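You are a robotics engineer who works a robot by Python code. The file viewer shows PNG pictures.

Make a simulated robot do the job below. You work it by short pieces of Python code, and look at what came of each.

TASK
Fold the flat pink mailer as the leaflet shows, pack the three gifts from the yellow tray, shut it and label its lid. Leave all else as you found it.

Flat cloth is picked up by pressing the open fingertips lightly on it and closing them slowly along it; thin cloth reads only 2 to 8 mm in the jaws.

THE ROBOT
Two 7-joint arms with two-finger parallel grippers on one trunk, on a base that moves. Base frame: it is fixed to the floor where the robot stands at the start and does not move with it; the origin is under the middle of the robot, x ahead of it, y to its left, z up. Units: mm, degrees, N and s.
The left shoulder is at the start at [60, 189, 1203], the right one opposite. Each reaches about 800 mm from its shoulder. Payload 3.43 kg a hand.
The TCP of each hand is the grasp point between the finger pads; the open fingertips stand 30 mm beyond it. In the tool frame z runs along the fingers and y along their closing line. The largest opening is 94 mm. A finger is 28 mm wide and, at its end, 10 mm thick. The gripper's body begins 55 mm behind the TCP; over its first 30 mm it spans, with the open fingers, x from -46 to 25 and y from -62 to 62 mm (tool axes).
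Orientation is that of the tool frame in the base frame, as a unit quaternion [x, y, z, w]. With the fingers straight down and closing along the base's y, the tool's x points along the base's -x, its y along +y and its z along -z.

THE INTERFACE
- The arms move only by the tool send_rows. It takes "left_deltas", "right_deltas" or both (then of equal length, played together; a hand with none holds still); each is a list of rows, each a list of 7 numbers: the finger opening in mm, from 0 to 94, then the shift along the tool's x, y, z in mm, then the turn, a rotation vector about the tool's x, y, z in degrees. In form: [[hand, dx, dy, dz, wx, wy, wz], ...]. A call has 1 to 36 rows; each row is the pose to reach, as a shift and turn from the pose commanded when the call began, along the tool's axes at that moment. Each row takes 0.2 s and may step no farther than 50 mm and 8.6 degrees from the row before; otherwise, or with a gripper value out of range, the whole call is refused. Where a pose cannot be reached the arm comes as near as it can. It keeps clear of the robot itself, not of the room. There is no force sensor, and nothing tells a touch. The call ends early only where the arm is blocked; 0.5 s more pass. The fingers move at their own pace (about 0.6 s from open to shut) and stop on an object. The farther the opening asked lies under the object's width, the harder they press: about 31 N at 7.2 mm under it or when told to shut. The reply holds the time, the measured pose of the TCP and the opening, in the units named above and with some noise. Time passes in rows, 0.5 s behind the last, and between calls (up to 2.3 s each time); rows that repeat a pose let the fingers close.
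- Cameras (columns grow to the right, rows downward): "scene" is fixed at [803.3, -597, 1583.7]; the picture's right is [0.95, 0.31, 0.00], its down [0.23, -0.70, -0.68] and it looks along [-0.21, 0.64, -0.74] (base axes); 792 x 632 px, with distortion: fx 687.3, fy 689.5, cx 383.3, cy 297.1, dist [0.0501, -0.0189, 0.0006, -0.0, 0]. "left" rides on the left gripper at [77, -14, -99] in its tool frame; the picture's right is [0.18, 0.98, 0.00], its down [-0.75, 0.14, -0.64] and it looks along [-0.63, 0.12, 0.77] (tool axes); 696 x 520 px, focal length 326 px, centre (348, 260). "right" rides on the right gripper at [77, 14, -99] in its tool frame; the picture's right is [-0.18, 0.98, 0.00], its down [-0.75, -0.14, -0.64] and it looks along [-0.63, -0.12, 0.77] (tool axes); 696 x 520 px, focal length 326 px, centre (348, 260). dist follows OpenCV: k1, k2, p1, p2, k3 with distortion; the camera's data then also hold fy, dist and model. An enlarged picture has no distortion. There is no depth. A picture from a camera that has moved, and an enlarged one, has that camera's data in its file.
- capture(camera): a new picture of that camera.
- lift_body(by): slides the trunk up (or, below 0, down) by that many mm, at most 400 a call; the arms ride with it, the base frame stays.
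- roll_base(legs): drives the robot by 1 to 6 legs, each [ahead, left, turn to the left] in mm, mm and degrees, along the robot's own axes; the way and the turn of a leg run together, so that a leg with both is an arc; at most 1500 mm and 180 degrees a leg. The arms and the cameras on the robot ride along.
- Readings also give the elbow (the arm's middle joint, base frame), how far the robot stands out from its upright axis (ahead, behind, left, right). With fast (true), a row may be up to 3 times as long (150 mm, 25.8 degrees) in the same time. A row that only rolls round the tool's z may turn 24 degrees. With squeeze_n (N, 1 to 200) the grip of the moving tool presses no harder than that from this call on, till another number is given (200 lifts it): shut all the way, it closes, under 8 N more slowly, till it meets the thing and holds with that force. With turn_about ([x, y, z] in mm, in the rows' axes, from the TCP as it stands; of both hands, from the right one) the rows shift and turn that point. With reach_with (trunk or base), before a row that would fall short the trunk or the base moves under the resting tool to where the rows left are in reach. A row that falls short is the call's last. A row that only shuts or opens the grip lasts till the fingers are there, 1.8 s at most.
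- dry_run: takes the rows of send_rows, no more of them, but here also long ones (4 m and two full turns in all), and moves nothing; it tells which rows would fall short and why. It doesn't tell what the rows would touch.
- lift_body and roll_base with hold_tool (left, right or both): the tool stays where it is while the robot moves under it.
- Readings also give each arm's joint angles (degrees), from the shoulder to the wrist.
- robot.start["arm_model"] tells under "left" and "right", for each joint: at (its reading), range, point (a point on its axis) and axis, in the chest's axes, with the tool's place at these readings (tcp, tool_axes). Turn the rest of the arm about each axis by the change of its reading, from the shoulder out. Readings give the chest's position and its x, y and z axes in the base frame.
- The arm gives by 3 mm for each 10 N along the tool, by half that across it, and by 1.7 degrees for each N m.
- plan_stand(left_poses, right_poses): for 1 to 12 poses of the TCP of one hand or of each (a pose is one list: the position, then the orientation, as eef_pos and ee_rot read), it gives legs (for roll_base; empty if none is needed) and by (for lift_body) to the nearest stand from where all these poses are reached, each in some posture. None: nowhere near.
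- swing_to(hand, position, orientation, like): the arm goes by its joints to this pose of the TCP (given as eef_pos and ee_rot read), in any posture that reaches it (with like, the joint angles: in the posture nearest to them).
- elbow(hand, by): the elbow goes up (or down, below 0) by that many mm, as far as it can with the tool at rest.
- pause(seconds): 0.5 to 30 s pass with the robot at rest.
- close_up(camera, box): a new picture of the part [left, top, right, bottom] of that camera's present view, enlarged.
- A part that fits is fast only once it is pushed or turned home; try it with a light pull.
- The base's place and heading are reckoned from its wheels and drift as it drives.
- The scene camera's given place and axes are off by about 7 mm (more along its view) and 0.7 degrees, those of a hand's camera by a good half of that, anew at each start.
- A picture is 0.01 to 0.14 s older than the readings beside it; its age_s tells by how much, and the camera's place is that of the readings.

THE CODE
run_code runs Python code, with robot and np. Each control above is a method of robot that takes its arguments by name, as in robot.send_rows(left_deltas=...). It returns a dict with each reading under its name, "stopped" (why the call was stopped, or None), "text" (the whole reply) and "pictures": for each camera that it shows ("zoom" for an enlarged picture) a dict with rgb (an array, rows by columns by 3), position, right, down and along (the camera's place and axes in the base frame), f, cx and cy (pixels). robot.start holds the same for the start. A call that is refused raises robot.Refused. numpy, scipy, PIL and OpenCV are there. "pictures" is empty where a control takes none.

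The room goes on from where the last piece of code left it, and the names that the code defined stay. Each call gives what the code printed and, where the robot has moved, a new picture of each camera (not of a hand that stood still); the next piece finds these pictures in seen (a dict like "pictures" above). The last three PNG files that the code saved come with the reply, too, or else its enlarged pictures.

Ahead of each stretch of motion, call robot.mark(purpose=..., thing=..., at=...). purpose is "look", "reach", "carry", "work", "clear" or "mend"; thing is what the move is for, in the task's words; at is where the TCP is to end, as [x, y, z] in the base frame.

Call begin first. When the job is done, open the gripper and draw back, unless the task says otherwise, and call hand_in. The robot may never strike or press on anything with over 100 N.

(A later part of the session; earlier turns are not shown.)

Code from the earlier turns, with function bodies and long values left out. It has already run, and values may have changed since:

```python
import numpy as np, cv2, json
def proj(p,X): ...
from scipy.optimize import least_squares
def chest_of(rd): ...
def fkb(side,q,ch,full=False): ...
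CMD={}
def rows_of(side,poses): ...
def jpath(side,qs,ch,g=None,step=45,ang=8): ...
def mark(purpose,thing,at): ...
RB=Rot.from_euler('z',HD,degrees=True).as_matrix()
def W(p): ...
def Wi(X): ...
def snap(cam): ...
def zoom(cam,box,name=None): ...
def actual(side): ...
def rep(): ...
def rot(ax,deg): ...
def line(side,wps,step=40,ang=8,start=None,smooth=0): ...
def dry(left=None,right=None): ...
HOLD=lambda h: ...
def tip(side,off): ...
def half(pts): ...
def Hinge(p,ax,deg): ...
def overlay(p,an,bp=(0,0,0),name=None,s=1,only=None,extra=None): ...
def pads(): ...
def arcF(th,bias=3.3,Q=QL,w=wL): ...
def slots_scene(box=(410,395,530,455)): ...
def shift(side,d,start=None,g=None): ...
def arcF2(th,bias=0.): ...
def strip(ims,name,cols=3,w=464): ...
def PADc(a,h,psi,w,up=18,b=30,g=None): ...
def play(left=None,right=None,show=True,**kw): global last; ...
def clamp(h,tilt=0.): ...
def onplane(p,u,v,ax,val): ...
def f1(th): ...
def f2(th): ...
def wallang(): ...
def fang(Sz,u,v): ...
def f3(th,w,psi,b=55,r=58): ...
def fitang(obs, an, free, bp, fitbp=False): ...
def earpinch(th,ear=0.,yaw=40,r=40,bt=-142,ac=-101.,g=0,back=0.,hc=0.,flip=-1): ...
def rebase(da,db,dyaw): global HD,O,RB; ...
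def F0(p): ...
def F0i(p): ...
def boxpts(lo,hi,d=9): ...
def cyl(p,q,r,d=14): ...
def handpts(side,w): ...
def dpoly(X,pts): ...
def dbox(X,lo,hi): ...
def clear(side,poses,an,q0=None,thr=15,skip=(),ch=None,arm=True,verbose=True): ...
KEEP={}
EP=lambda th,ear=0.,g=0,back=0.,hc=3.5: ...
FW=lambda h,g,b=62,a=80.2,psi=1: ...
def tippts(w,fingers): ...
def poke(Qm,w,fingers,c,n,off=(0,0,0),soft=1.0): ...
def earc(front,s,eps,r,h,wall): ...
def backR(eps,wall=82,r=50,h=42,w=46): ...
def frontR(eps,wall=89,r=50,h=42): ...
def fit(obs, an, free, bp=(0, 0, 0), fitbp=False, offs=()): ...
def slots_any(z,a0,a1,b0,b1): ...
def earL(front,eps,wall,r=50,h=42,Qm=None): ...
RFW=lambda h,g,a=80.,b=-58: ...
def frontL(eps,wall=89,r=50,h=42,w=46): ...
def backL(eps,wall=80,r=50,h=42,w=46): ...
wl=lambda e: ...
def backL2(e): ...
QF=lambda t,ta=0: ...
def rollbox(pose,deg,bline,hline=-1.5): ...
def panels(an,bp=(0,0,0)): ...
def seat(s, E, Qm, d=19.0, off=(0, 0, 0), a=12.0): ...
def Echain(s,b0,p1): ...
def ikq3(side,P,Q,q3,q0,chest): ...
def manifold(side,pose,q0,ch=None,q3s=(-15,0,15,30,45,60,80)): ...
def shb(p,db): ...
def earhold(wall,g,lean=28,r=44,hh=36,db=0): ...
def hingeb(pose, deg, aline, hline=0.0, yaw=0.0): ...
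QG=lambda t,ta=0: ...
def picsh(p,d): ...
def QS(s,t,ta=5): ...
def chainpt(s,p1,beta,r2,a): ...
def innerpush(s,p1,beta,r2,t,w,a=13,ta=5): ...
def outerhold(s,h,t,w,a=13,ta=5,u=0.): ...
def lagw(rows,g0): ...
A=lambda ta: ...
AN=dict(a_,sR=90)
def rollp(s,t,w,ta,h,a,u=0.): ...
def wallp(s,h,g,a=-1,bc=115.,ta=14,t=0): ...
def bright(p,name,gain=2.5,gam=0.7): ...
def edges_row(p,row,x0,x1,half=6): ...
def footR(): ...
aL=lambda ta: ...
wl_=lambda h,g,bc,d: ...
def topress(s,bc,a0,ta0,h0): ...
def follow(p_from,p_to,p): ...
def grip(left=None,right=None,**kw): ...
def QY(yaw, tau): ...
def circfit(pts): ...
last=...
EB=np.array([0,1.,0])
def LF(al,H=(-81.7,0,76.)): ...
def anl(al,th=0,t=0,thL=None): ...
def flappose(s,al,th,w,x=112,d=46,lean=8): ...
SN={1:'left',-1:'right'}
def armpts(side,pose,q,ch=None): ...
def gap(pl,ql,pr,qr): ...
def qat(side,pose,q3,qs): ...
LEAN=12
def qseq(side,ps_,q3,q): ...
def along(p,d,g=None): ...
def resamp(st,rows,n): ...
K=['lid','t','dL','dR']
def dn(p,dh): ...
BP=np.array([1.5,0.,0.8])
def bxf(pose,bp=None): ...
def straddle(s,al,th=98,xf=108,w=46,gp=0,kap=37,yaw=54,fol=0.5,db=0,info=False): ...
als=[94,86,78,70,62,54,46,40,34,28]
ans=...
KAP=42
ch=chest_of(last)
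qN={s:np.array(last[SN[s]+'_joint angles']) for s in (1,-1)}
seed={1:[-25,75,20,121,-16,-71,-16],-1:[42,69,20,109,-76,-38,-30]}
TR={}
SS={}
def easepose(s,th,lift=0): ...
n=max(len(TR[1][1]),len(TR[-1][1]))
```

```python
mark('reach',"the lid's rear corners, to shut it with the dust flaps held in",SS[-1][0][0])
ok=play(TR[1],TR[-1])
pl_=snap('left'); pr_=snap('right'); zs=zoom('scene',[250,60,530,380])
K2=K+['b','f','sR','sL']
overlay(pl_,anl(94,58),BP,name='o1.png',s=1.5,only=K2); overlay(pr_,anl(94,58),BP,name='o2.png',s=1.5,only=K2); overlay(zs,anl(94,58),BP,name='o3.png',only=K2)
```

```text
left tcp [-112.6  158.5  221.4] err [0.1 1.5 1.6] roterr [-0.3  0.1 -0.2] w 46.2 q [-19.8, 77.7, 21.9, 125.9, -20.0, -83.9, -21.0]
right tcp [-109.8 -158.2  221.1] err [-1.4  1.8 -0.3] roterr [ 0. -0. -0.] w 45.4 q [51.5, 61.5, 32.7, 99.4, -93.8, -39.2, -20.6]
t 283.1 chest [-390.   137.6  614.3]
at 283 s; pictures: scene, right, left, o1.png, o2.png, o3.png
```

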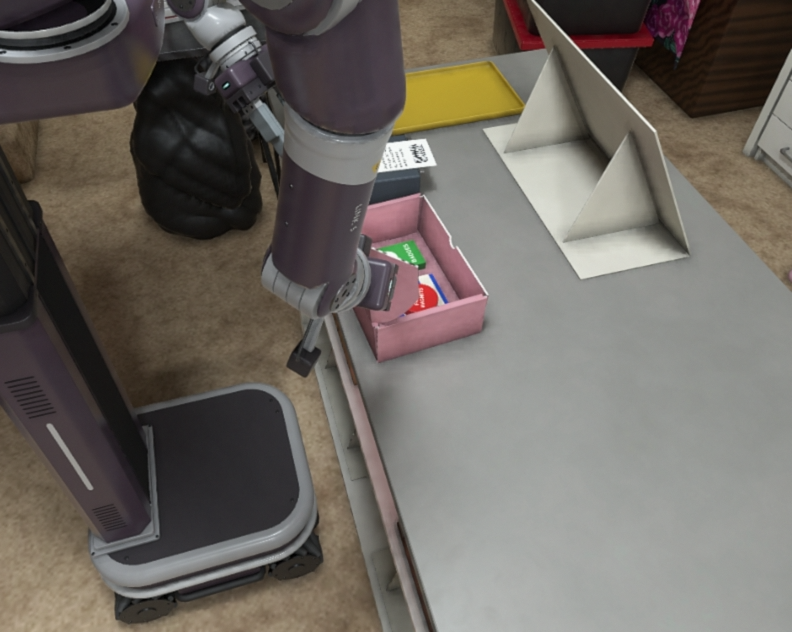

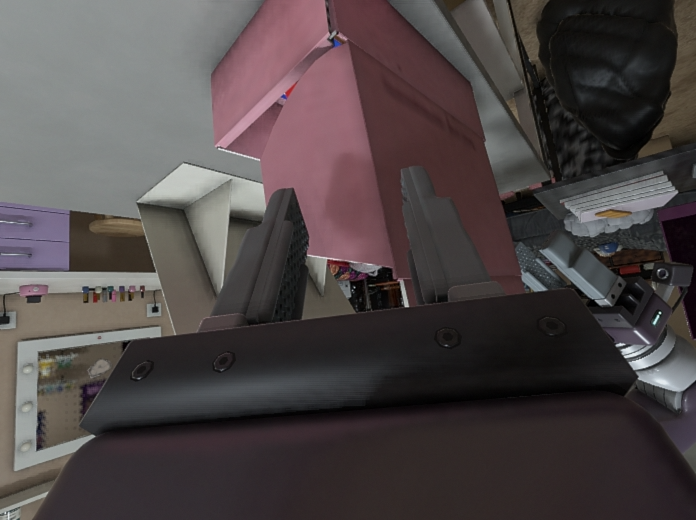

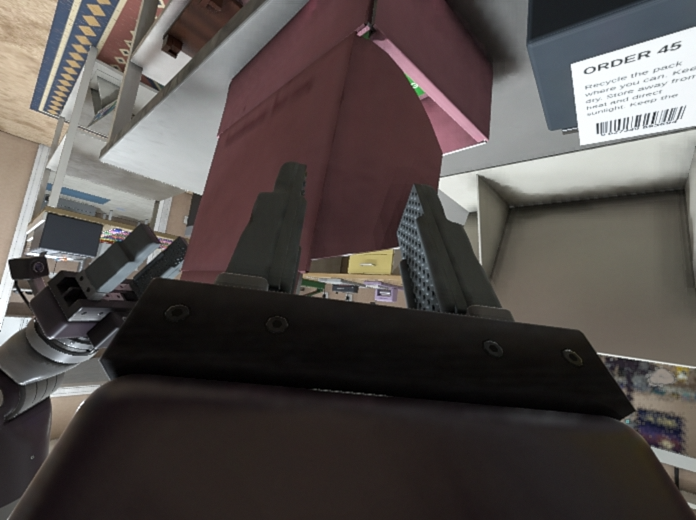

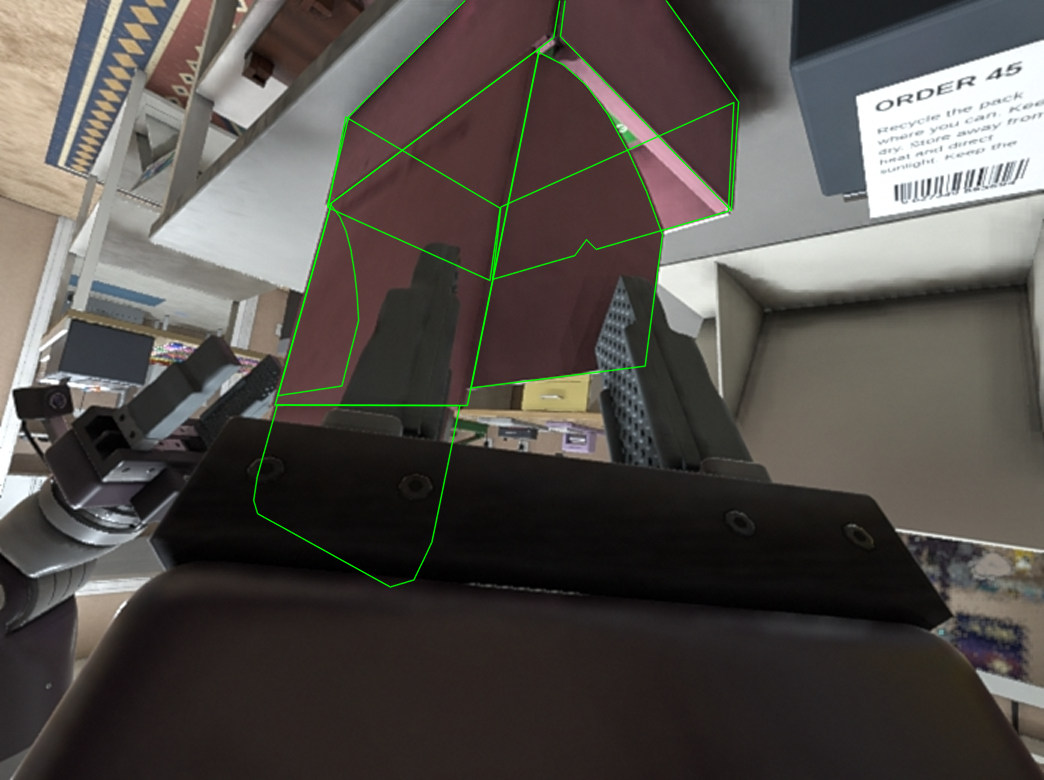

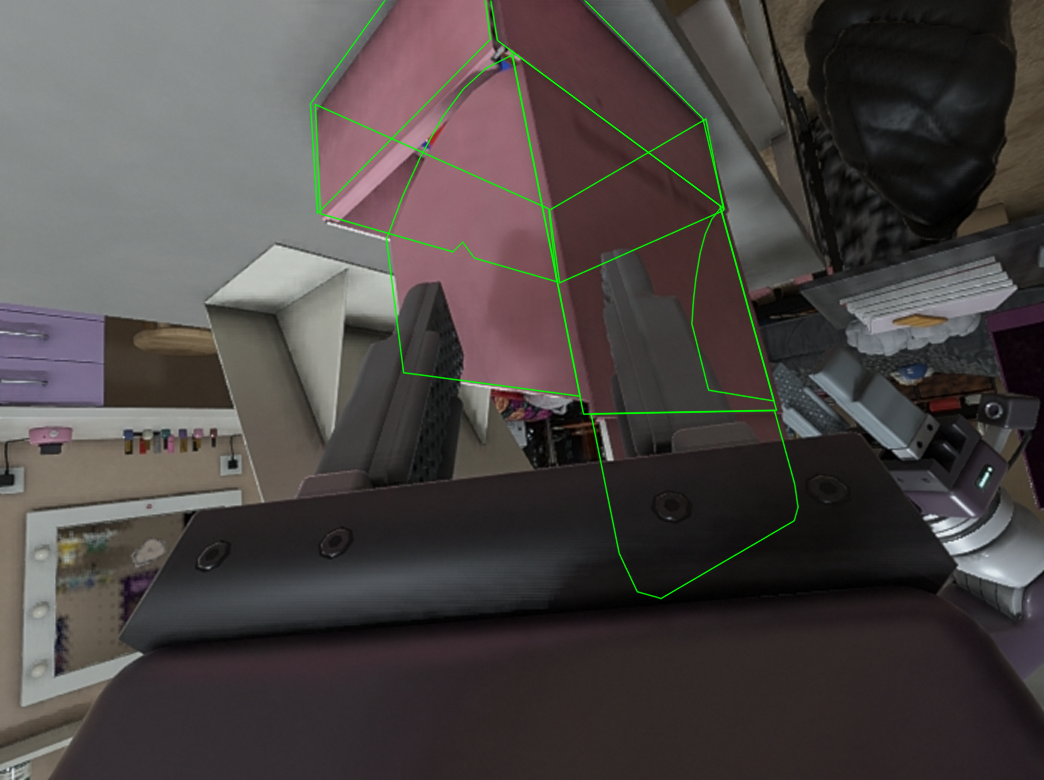

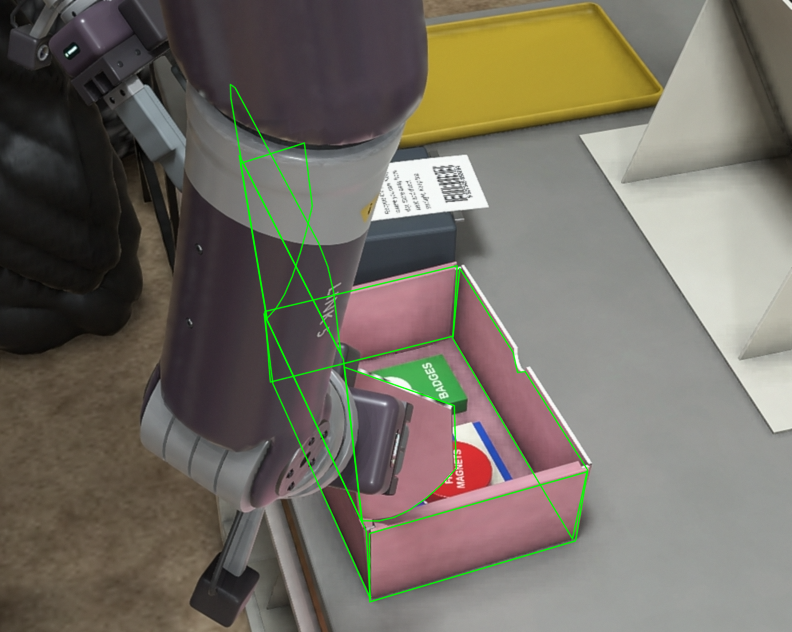

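```python
KEEP['labL4']=pl_
HO={1:np.array([0,-1.0,-1.0]),-1:np.array([1.0,0.5,0])}
def SP(s,al,th=100,**k): return shift(SN[s],HO[s],start=bxf(straddle(s,al,th,kap=KAP,**k)))
R1={s:[along(SP(s,94,58,gp=5),-10),SP(s,94,64,gp=3),SP(s,93,82,gp=1),SP(s,90,97),SP(s,84),SP(s,78),SP(s,73)] for s in (1,-1)}
mark('work',"bring the lid forward with the dust flaps held in",R1[-1][-1][0])
ok=play(R1[1],R1[-1])
pl_=snap('left'); pr_=snap('right')
overlay(pl_,anl(73,100),BP,name='o1.png',s=1.5,only=K2); overlay(pr_,anl(73,100),BP,name='o2.png',s=1.5,only=K2)
```

```text
left tcp [-49.8 114.2 187.4] err [-0.2  2.2 -0. ] roterr [ 0. -0.  0.] w 46.3 q [-21.1, 78.0, 11.4, 114.0, -27.4, -56.4, -3.5]
right tcp [ -46.1 -111.8  190.3] err [-0.6  2.1  0.3] roterr [-0.1 -0.1 -0.2] w 45.6 q [31.3, 67.8, 26.7, 94.0, -88.6, -35.9, -0.3]
t 285.4 chest [-389.8  137.8  614.3]
at 285 s; pictures: scene, right, left, o1.png, o2.png
```

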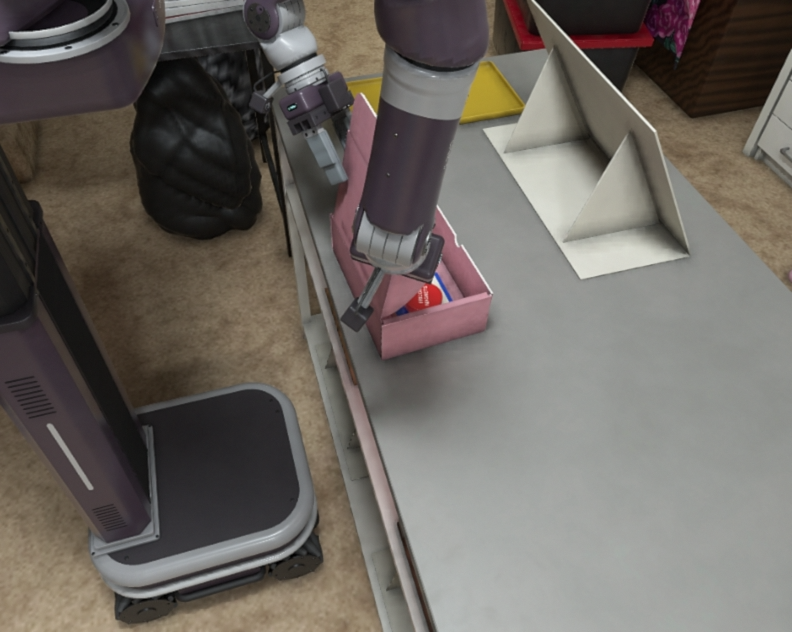

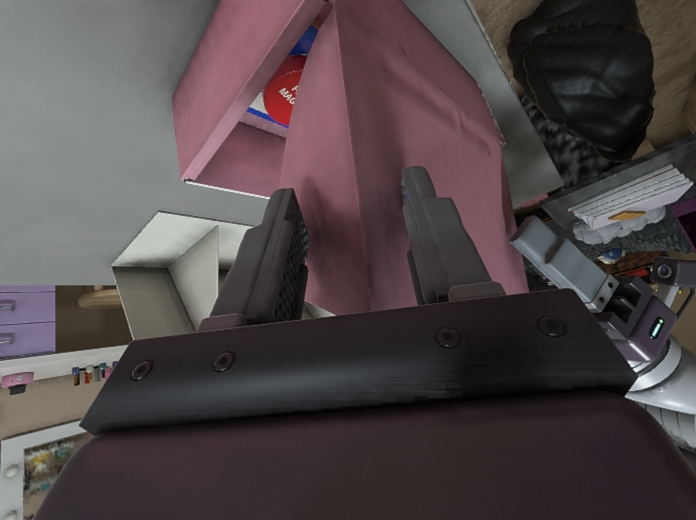

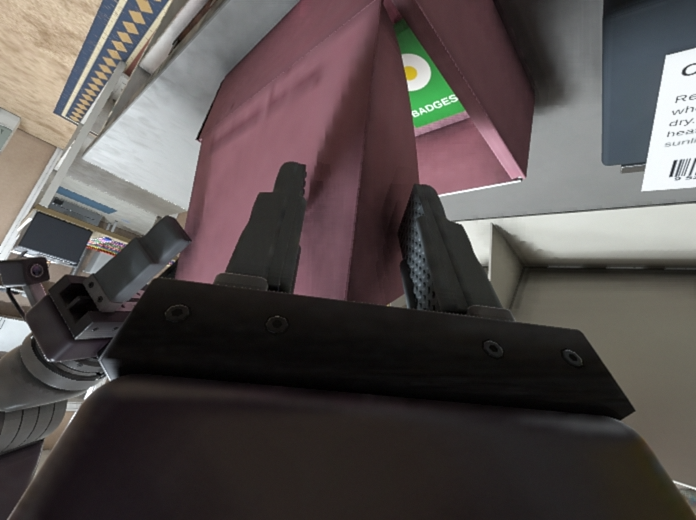

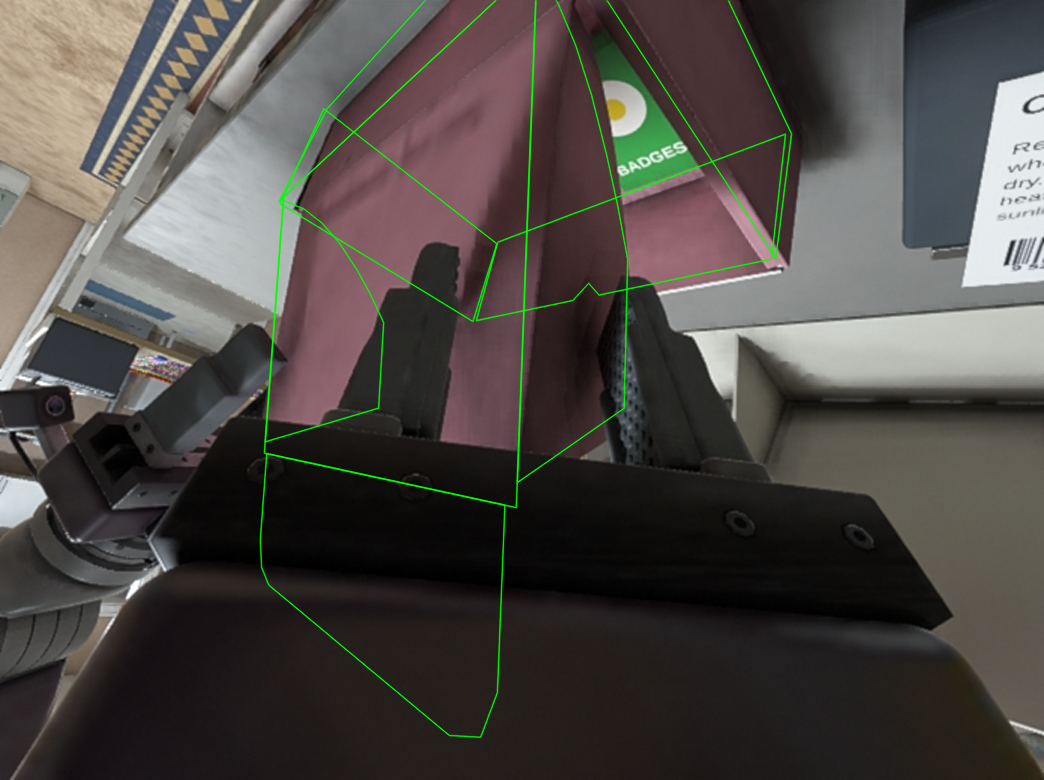

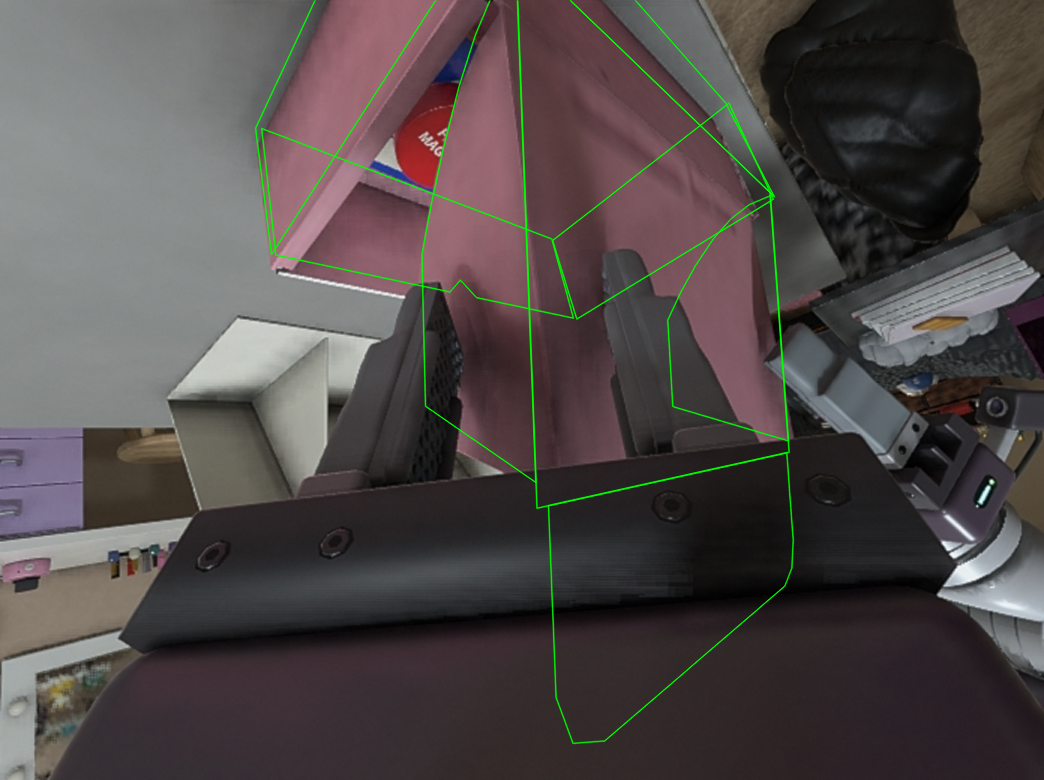

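```python
z1=zoom('scene',[350,240,510,370],'z1.png')
z2=zoom('right',[150,0,410,200],'z2.png'); z3=zoom('left',[330,0,590,200],'z3.png')
```

```text
at 285 s; pictures: z1.png, z2.png, z3.png
```

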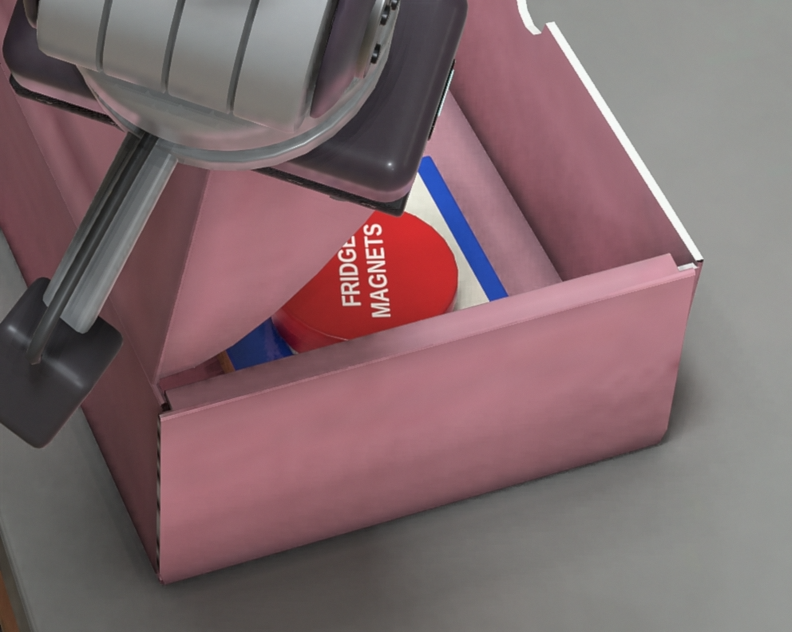

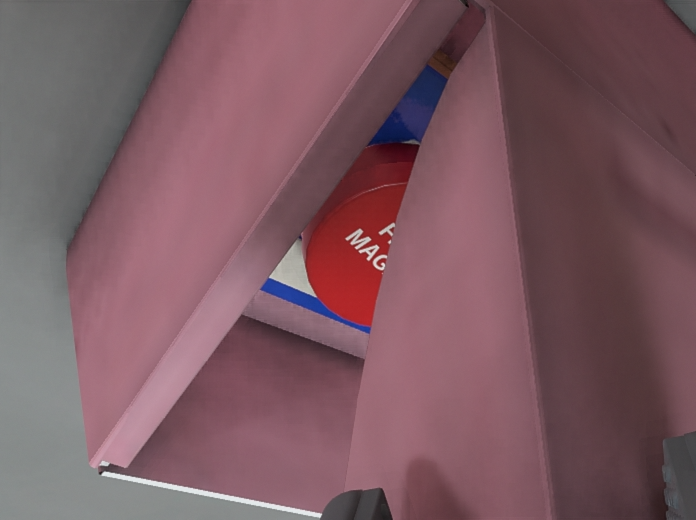

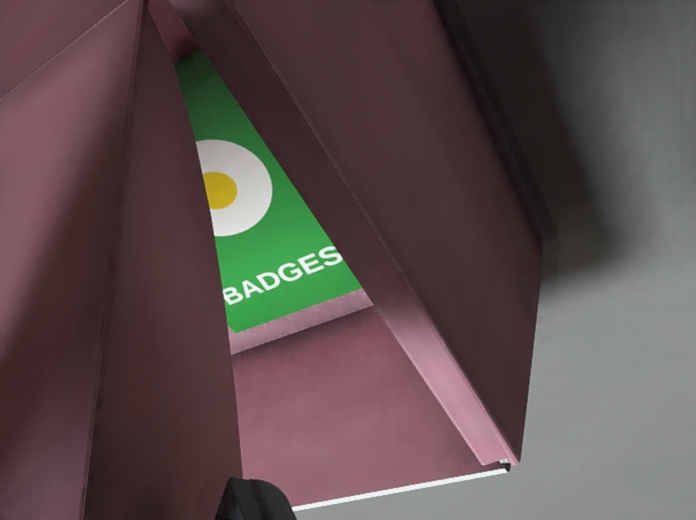

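```python
def fit6(obs,an,free=(),x0=None,fix=None):
    # obs: (pic, point in box frame or (panel,idx), u, v)
    def T(x): return rot('z',x[3])@rot('b',x[4])@rot('a',x[5]),x[:3]
    def f(x):
        a=dict(an); a.update(zip(free,x[6:])); pn=panels(a); R_,t=T(x); r=[]
        for p,k,u,v in obs:
            X=pn[k[0]][k[1]] if isinstance(k[0],str) else np.array(k,float); X=W(R_@X+t)
            r+=list((proj(p,X)[0]-[u,v])/p['f']*np.linalg.norm(X-p['position']))
        return np.r_[r,x[:6]*(np.array(fix) if fix is not None else 0.01)]
    s=least_squares(f,np.r_[np.zeros(6),[an.get(k,0.) for k in free]]); print('abh,yaw,pitch,roll',s.x[:6].round(1),dict(zip(free,s.x[6:].round(1))),'res',s.fun[:-6].round(1)); return s.x
obs=[(z1,(-80.3,-119.5,-1),162,582),(z1,(80.3,-119.5,-1),667,440),(z1,(-80.3,-120.5,76),162,415),(z1,(80.3,-120.5,76),696,268),(z1,('f',5),701,261),(z1,('f',4),550,23),
     (z2,(80.3,-119.5,-1),68,250),(z2,(80.3,-120.5,76),90,465),(z2,('f',5),102,472),(z2,('dR',0),490,12),
     (z3,(80.3,119.5,-1),542,240),(z3,(80.3,120.5,76),520,461),(z3,('f',1),508,468),(z3,('dL',0),143,3)]
x=fit6(obs,anl(75,100),free=('f','b'))
```

```text
abh,yaw,pitch,roll [ 8.7  2.9  2.9  0.8  0.4 -0.5] {'f': np.float64(85.9), 'b': np.float64(90.8)} res [-1.1  1.6 -1.6  0.1 -0.3  0.4 -0.3 -0.1 -0.5 -1.7 -1.7 -1.3 -3.2 -1.4 -1.6  0.5 -1.3  0.4 -0.6  0.5  1.5  0.9  2.5  0.1  1.8  0.1 -1.3 -0. ]
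at 285 s; pictures: none, as the robot has not moved
```

```python
BP=np.array([10.,0.3,0.8])
def SP2(s,al,th=100,xf=100,**k):
    fol=((94-73)*0.5+(78.5-al)*0.5)/(94-al)
    return shift(SN[s],HO[s],start=bxf(straddle(s,al,th,xf=xf,kap=KAP,fol=fol,**k)))
print(Wi(SP2(1,78.5,xf=102)[0]),Wi(CMD['left'][0]),Wi(SP2(-1,78.5,xf=102)[0]),Wi(CMD['right'][0]))
al2=[72,65,58,51,45,39,34,30]
R2={s:[SP2(s,a) for a in al2] for s in (1,-1)}
for s in (1,-1): clear(SN[s],R2[s][-1:],anl(30,100),thr=20,arm=False); print(np.round([Wi(p[0]) for p in R2[s]]).tolist())
print(robot.dry_run(left_deltas=rows_of('left',R2[1]),right_deltas=rows_of('right',R2[-1]))['text'])
mark('work',"lower the lid with the dust flaps inside the side walls",R2[-1][-1][0])
ok=play(R2[1],R2[-1])
pl_=snap('left'); pr_=snap('right'); zs=zoom('scene',[300,130,540,380])
A=anl(30,98); A['b']=90; A['lid']=60; A['f']=86
overlay(pl_,A,(8.7,2.5,0.8),name='o1.png',s=1.5,only=K2); overlay(pr_,A,(8.7,2.5,0.8),name='o2.png',s=1.5,only=K2); overlay(zs,A,(8.7,2.5,0.8),name='o3.png',only=K2)
```

```text
[-51.3 112.1 187.4] [-49.7 112.  187.4] [ -47.2 -113.7  189.9] [ -45.5 -113.9  189.9]
left 1 rows; near: {('fing', 'lid'): (-1.3, 0), ('fing', 'feL'): (16.9, 0), ('fing', 'dL'): (0.3, 0), ('fing', 'sL'): (9.4, 0), ('fing', 'iL'): (12.0, 0)} 
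[[-41.0, 112.0, 181.0], [-30.0, 112.0, 174.0], [-20.0, 113.0, 166.0], [-11.0, 113.0, 158.0], [-5.0, 113.0, 150.0], [1.0, 113.0, 142.0], [4.0, 113.0, 135.0], [7.0, 114.0, 129.0]]
right 1 rows; near: {('fing', 'lid'): (-1.2, 0), ('fing', 'feR'): (18.2, 0), ('fing', 'dR'): (-0.4, 0), ('fing', 'sR'): (11.4, 0), ('fing', 'iR'): (14.1, 0)} 
[[-37.0, -114.0, 183.0], [-26.0, -113.0, 177.0], [-16.0, -113.0, 169.0], [-7.0, -113.0, 160.0], [-1.0, -113.0, 153.0], [5.0, -113.0, 144.0], [9.0, -113.0, 137.0], [11.0, -114.0, 131.0]]
every row is in reach
left tcp [  7.4 115.1 129.7] err [0.5 1.5 1. ] roterr [-0.3  0.1 -0.2] w 46.7 q [-12.1, 94.1, -4.9, 89.2, -86.9, -33.6, 59.8]
right tcp [  10.4 -112.2  131.3] err [-0.8  1.4  0.1] roterr [-0.2  0.2  0.2] w 46.0 q [21.0, 93.6, 0.7, 72.1, -139.0, -42.4, 73.5]
t 287.5 chest [-388.9  138.4  614. ]
at 287 s; pictures: scene, right, left, o1.png, o2.png, o3.png
```

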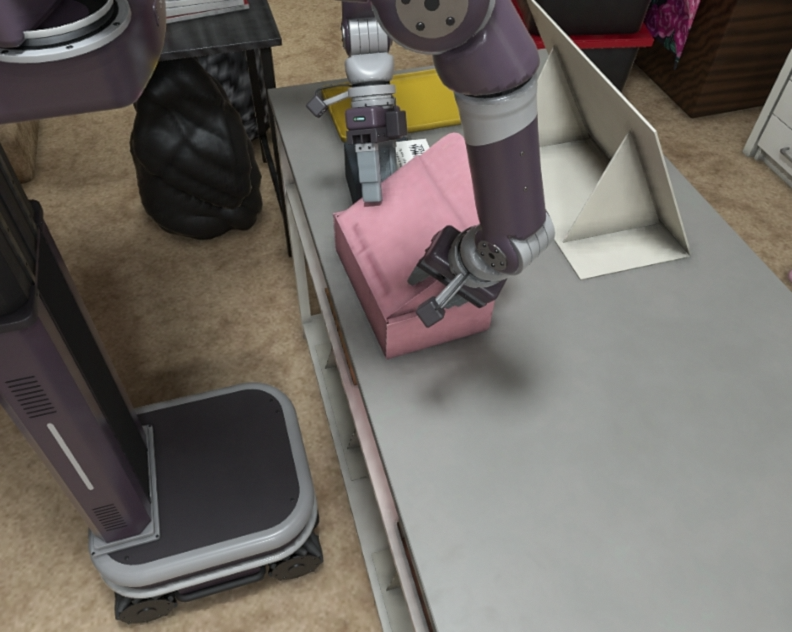

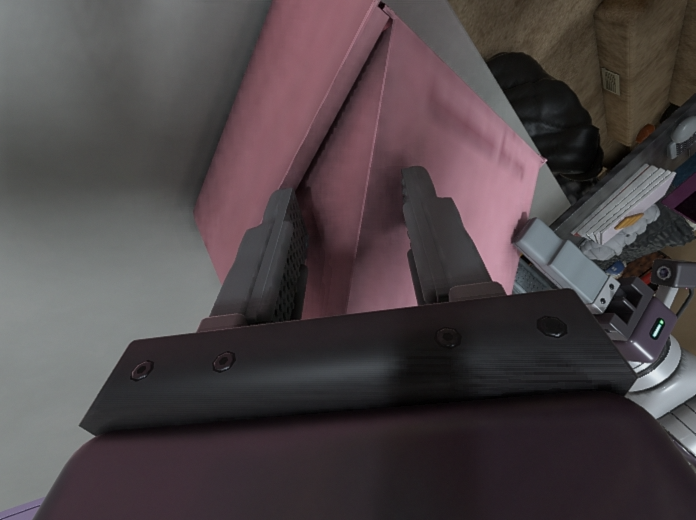

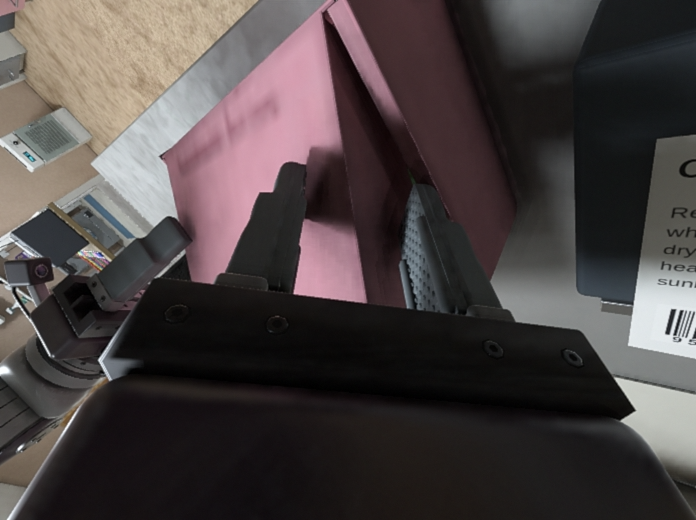

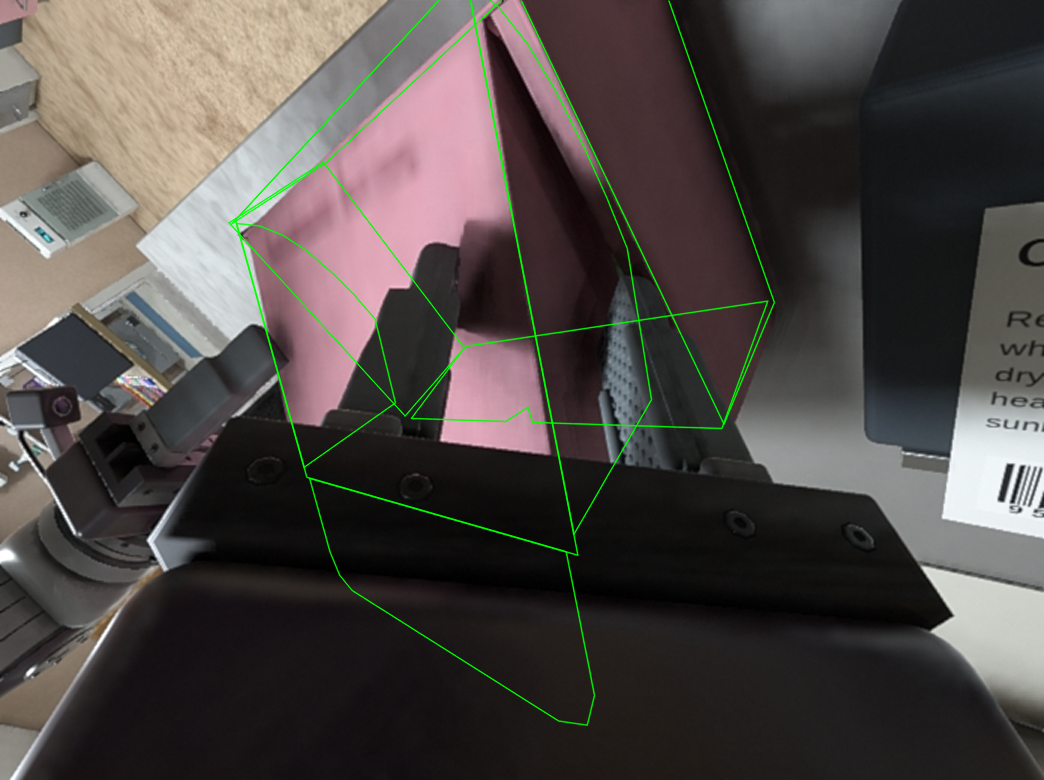

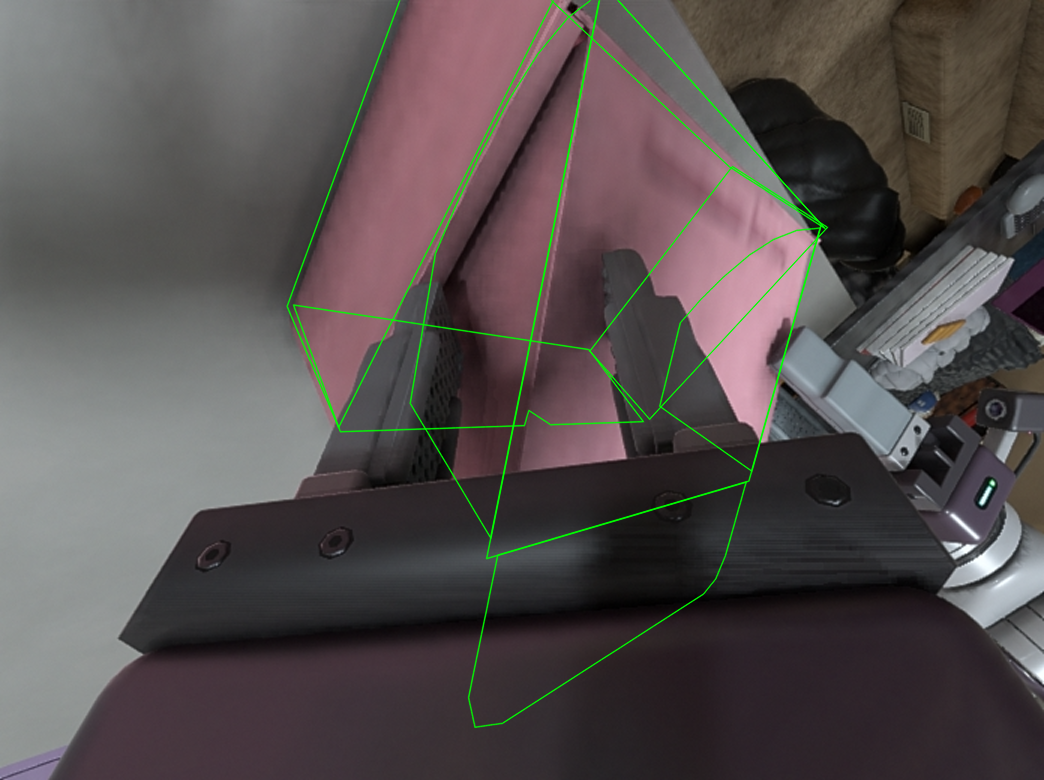

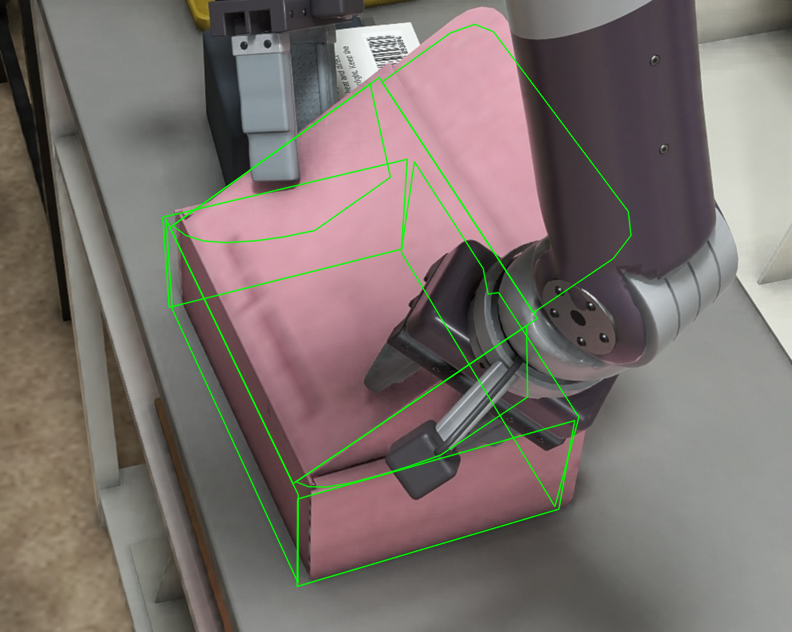

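```python
KEEP['labL5']=pl_
z1=zoom('scene',[350,240,510,370],'z1.png')
z2=zoom('scene',[320,120,480,250],'z2.png')
z3=zoom('right',[340,0,580,180],'z3.png')
```

```text
at 287 s; pictures: z1.png, z2.png, z3.png
```

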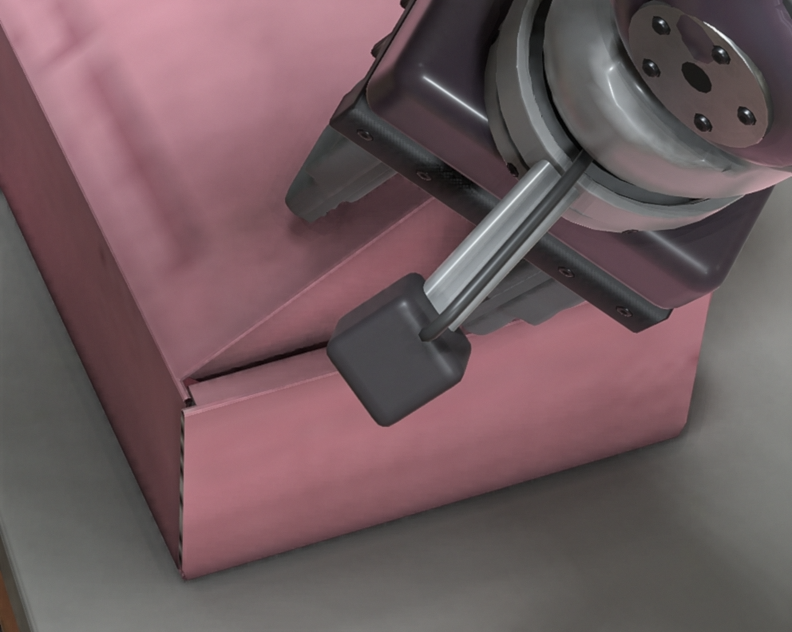

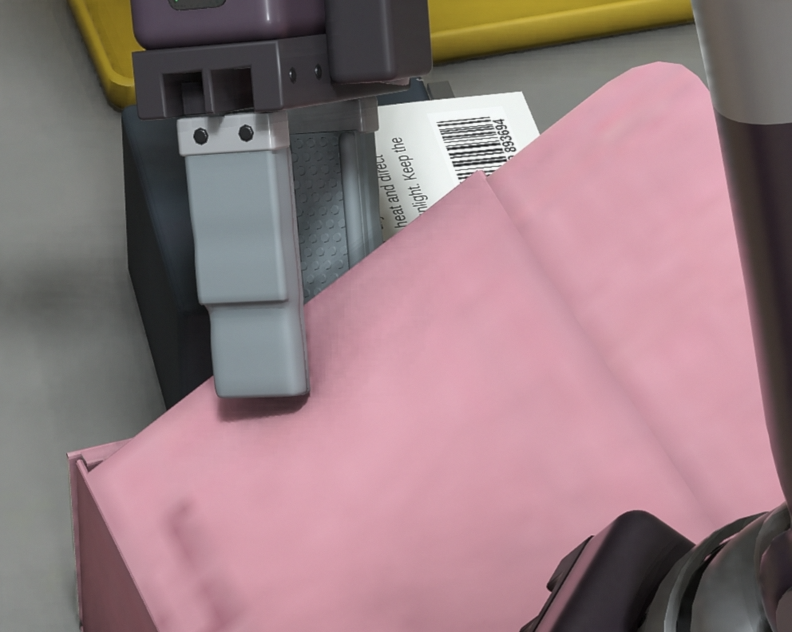

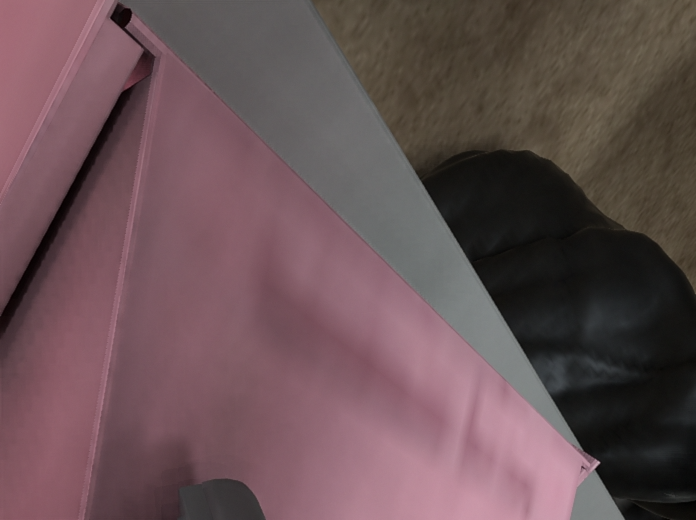

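```python
A=dict(AN); A.update(b=90,f=86,lid=60,dL=100,dR=100,t=0)
obs=[(z1,(-80.3,-119.5,-1),184,579),(z1,(80.3,-119.5,-1),688,430),(z1,(-80.3,-120.5,76),184,409),(z1,('b',2),189,401),
     (z2,('b',1),79,458),(z2,(-80.3,120,77),68,453),(z2,('lid',1),482,172),(z2,('t',3),660,63),(z2,('t',1),606,88),
     (z3,('b',2),123,17),(z3,('b',1),584,466),(z3,(-80.3,120,77),599,462)]
x=fit6(obs,A,free=('b','lid'))
x=fit6(obs,A,free=('b','lid'),fix=[.01,.01,3,.01,5,5])
```

```text
abh,yaw,pitch,roll [17.2  2.8  2.4  0.8 -0.7 -0.9] {'b': np.float64(90.8), 'lid': np.float64(56.4)} res [ 0.4  0.9 -0.1  0.   0.1  0.7 -0.8 -1.3 -1.3  1.2 -1.5 -0.2 -4.  -1.   7.3  1.7 -1.1 -3.9 -0.  -0.1 -0.4 -0.9 -1.4  0.1]
abh,yaw,pitch,roll [17.2  5.2  0.1  0.9 -0.1 -0.3] {'b': np.float64(90.3), 'lid': np.float64(56.5)} res [-0.   0.9 -1.4  0.8  0.7  1.2 -0.9 -0.7 -1.9  0.6 -1.4 -1.  -4.3 -1.   7.1  2.1 -1.4 -3.7 -1.3  0.5 -0.  -0.8 -1.6  0.9]
at 287 s; pictures: none, as the robot has not moved
```

```python
obs2=[o for o in obs if not (isinstance(o[1][0],str) and o[1][0]=='t')]
x=fit6(obs2,A,free=('b','lid'),fix=[.01,.01,1,.01,5,5])
A.update(b=90.3,lid=x[7]+x[6]-90.3)
overlay(z2,A,(x[0],x[1],x[3]),name='o1.png',only=['lid','t','b','sL']); overlay(pr_,A,(x[0],x[1],x[3]),name='o2.png',s=1.5,only=K2); overlay(pl_,A,(x[0],x[1],x[3]),name='o3.png',s=1.5,only=K2)
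for s in ('left','right'):
    P,Q=actual(s); w=last[s+'_width']; sg=1 if s=='left' else -1
    T=Wi(tippts(w,[-sg])@Q.T+P); H=np.array([-78.6+x[0],0,76]); d=T-H; al=np.degrees(np.arctan2(d[:,2],d[:,0]))-np.degrees(1.5/np.hypot(d[:,0],d[:,2])); print(s,al.min(),T[np.argmin(al)])
```

```text
abh,yaw,pitch,roll [17.1  4.2  1.2  0.8 -0.1 -0.3] {'b': np.float64(90.8), 'lid': np.float64(57.4)} res [-0.2  1.  -1.1  1.1  0.6  1.2 -0.3 -0.8 -0.9 -0.  -1.1 -1.4 -1.2  0.9 -1.4  0.7  0.2  0.5 -0.7  1.5]
left 34.48734864451039 [ -0.6  76.7 119.7]
right 34.32111049762851 [  1.5 -74.3 120.9]
at 287 s; pictures: o1.png, o2.png, o3.png
```

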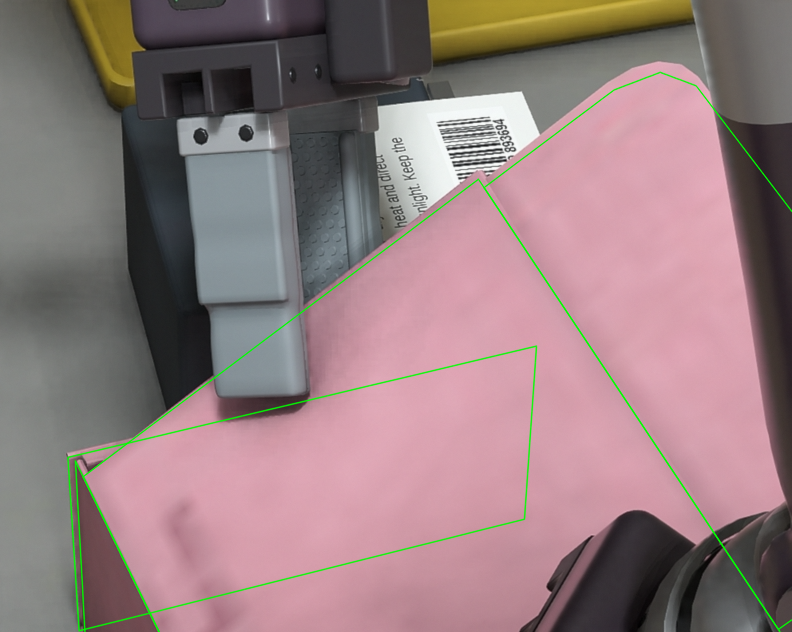

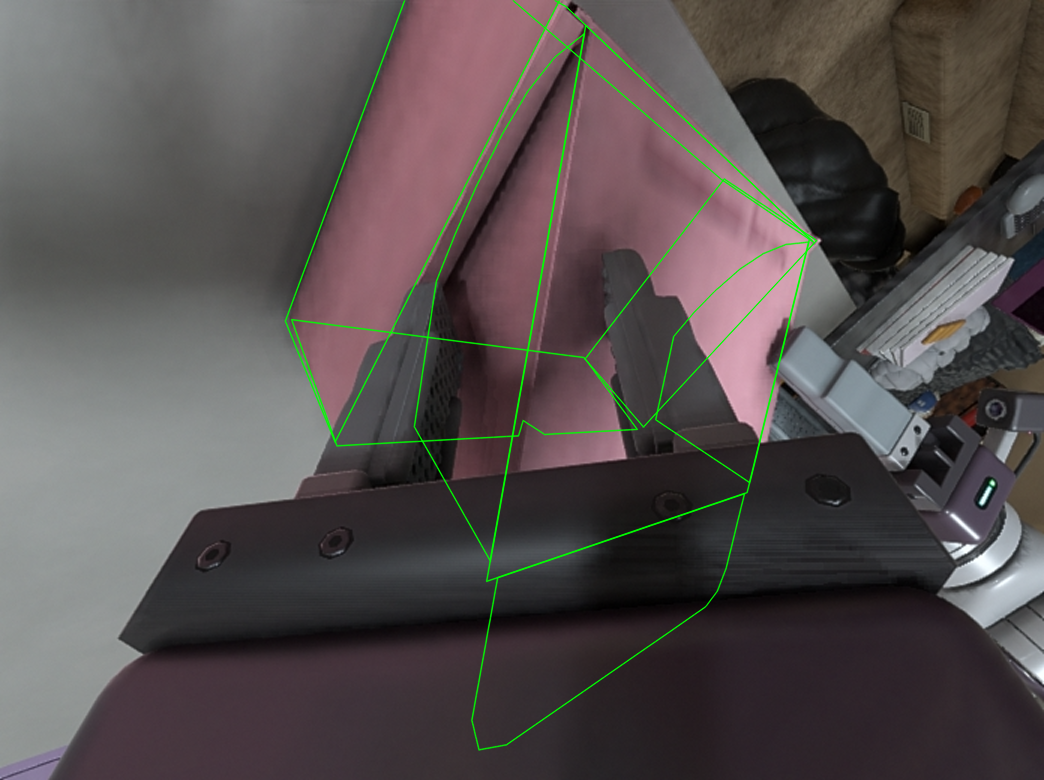

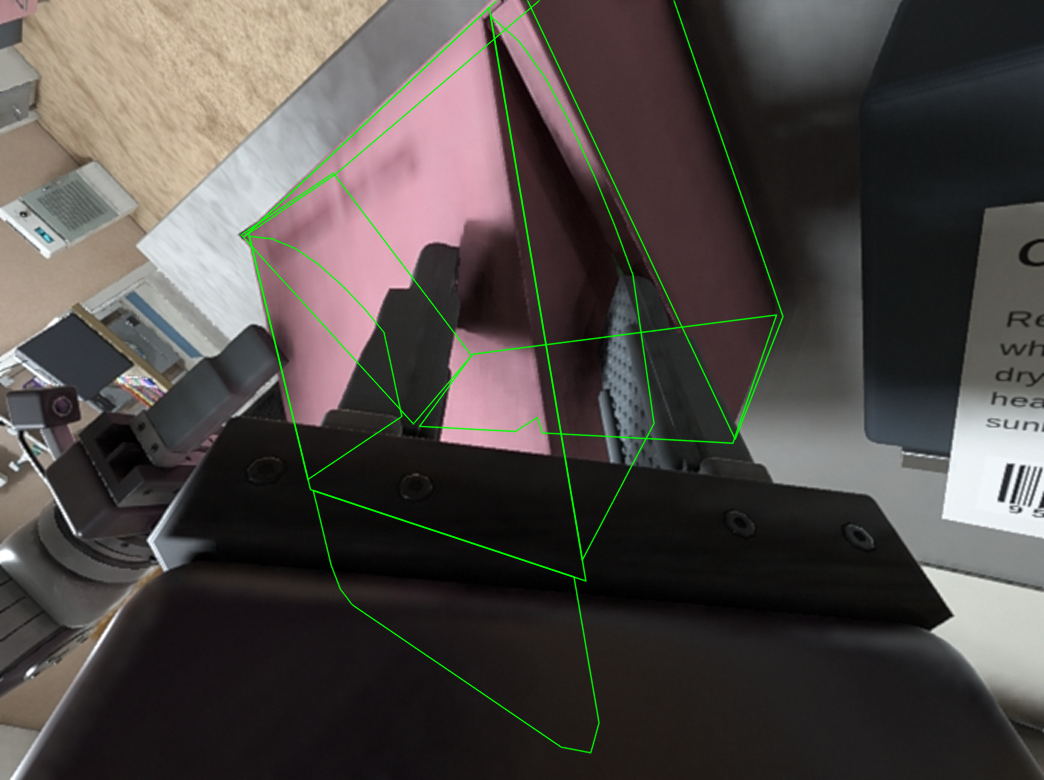

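```python
rebase(17,3.5,0.8); AN.update(b=90.3,f=86); BP=np.zeros(3)
def LF(al,H=(-78.6,0,76.)):
    r=np.radians(al); return np.array(H,float),np.array([np.cos(r),0,np.sin(r)]),np.array([np.sin(r),0,-np.cos(r)])
def arcup(s,dal,out,fol=0.4):
    P,Q,g=CMD[SN[s]]; T=Wi(tippts(g,[-s])@Q.T+P); H,ex,ed=LF(34); c=T[np.argmax(T@ed)]
    c2=H+rot('b',-dal)@(c-H)+s*out*EB; R_=rot('b',-dal*fol)
    return (W(c2+R_@(Wi(P)-c)),RB@R_@RB.T@Q,g)
R3={s:[arcup(s,d,o) for d,o in ((0,6),(1,11),(6,13),(12,14),(17,14),(22,14))] for s in (1,-1)}
for s in (1,-1): clear(SN[s],R3[s],[anl(a,89) for a in (34,35,40,46,51,56)],thr=12,arm=False)
mark('clear',"the lid, letting it settle",R3[-1][-1][0])
ok=play(R3[1],R3[-1])
pl_=snap('left'); pr_=snap('right'); zs=zoom('scene',[300,100,540,380])
A=anl(50,89)
overlay(pl_,A,name='o1.png',s=1.5,only=K2); overlay(pr_,A,name='o2.png',s=1.5,only=K2); overlay(zs,A,name='o3.png',only=K2)
```

```text
left 6 rows; near: {('fing', 'lid'): (-1.1, 5), ('fing', 'dL'): (-1.3, 0), ('fing', 'sL'): (10.3, 0)} 
right 6 rows; near: {('fing', 'lid'): (0.4, 5), ('fing', 'dR'): (2.2, 0)} 
left tcp [-31.3 125.  150. ] err [-0.7  0.8  0.1] roterr [-0.2  0.  -0.1] w 46.1 q [-12.3, 85.6, 3.2, 100.4, -58.8, -37.1, 26.3]
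right tcp [ -32.7 -130.8  154.1] err [-2.1  0.1  1.5] roterr [ 0.2 -0.   0. ] w 45.7 q [26.3, 83.8, 8.1, 83.4, -123.2, -35.2, 47.8]
t 289.1 chest [-404.2  140.   613.9]
at 289 s; pictures: scene, right, left, o1.png, o2.png, o3.png
```

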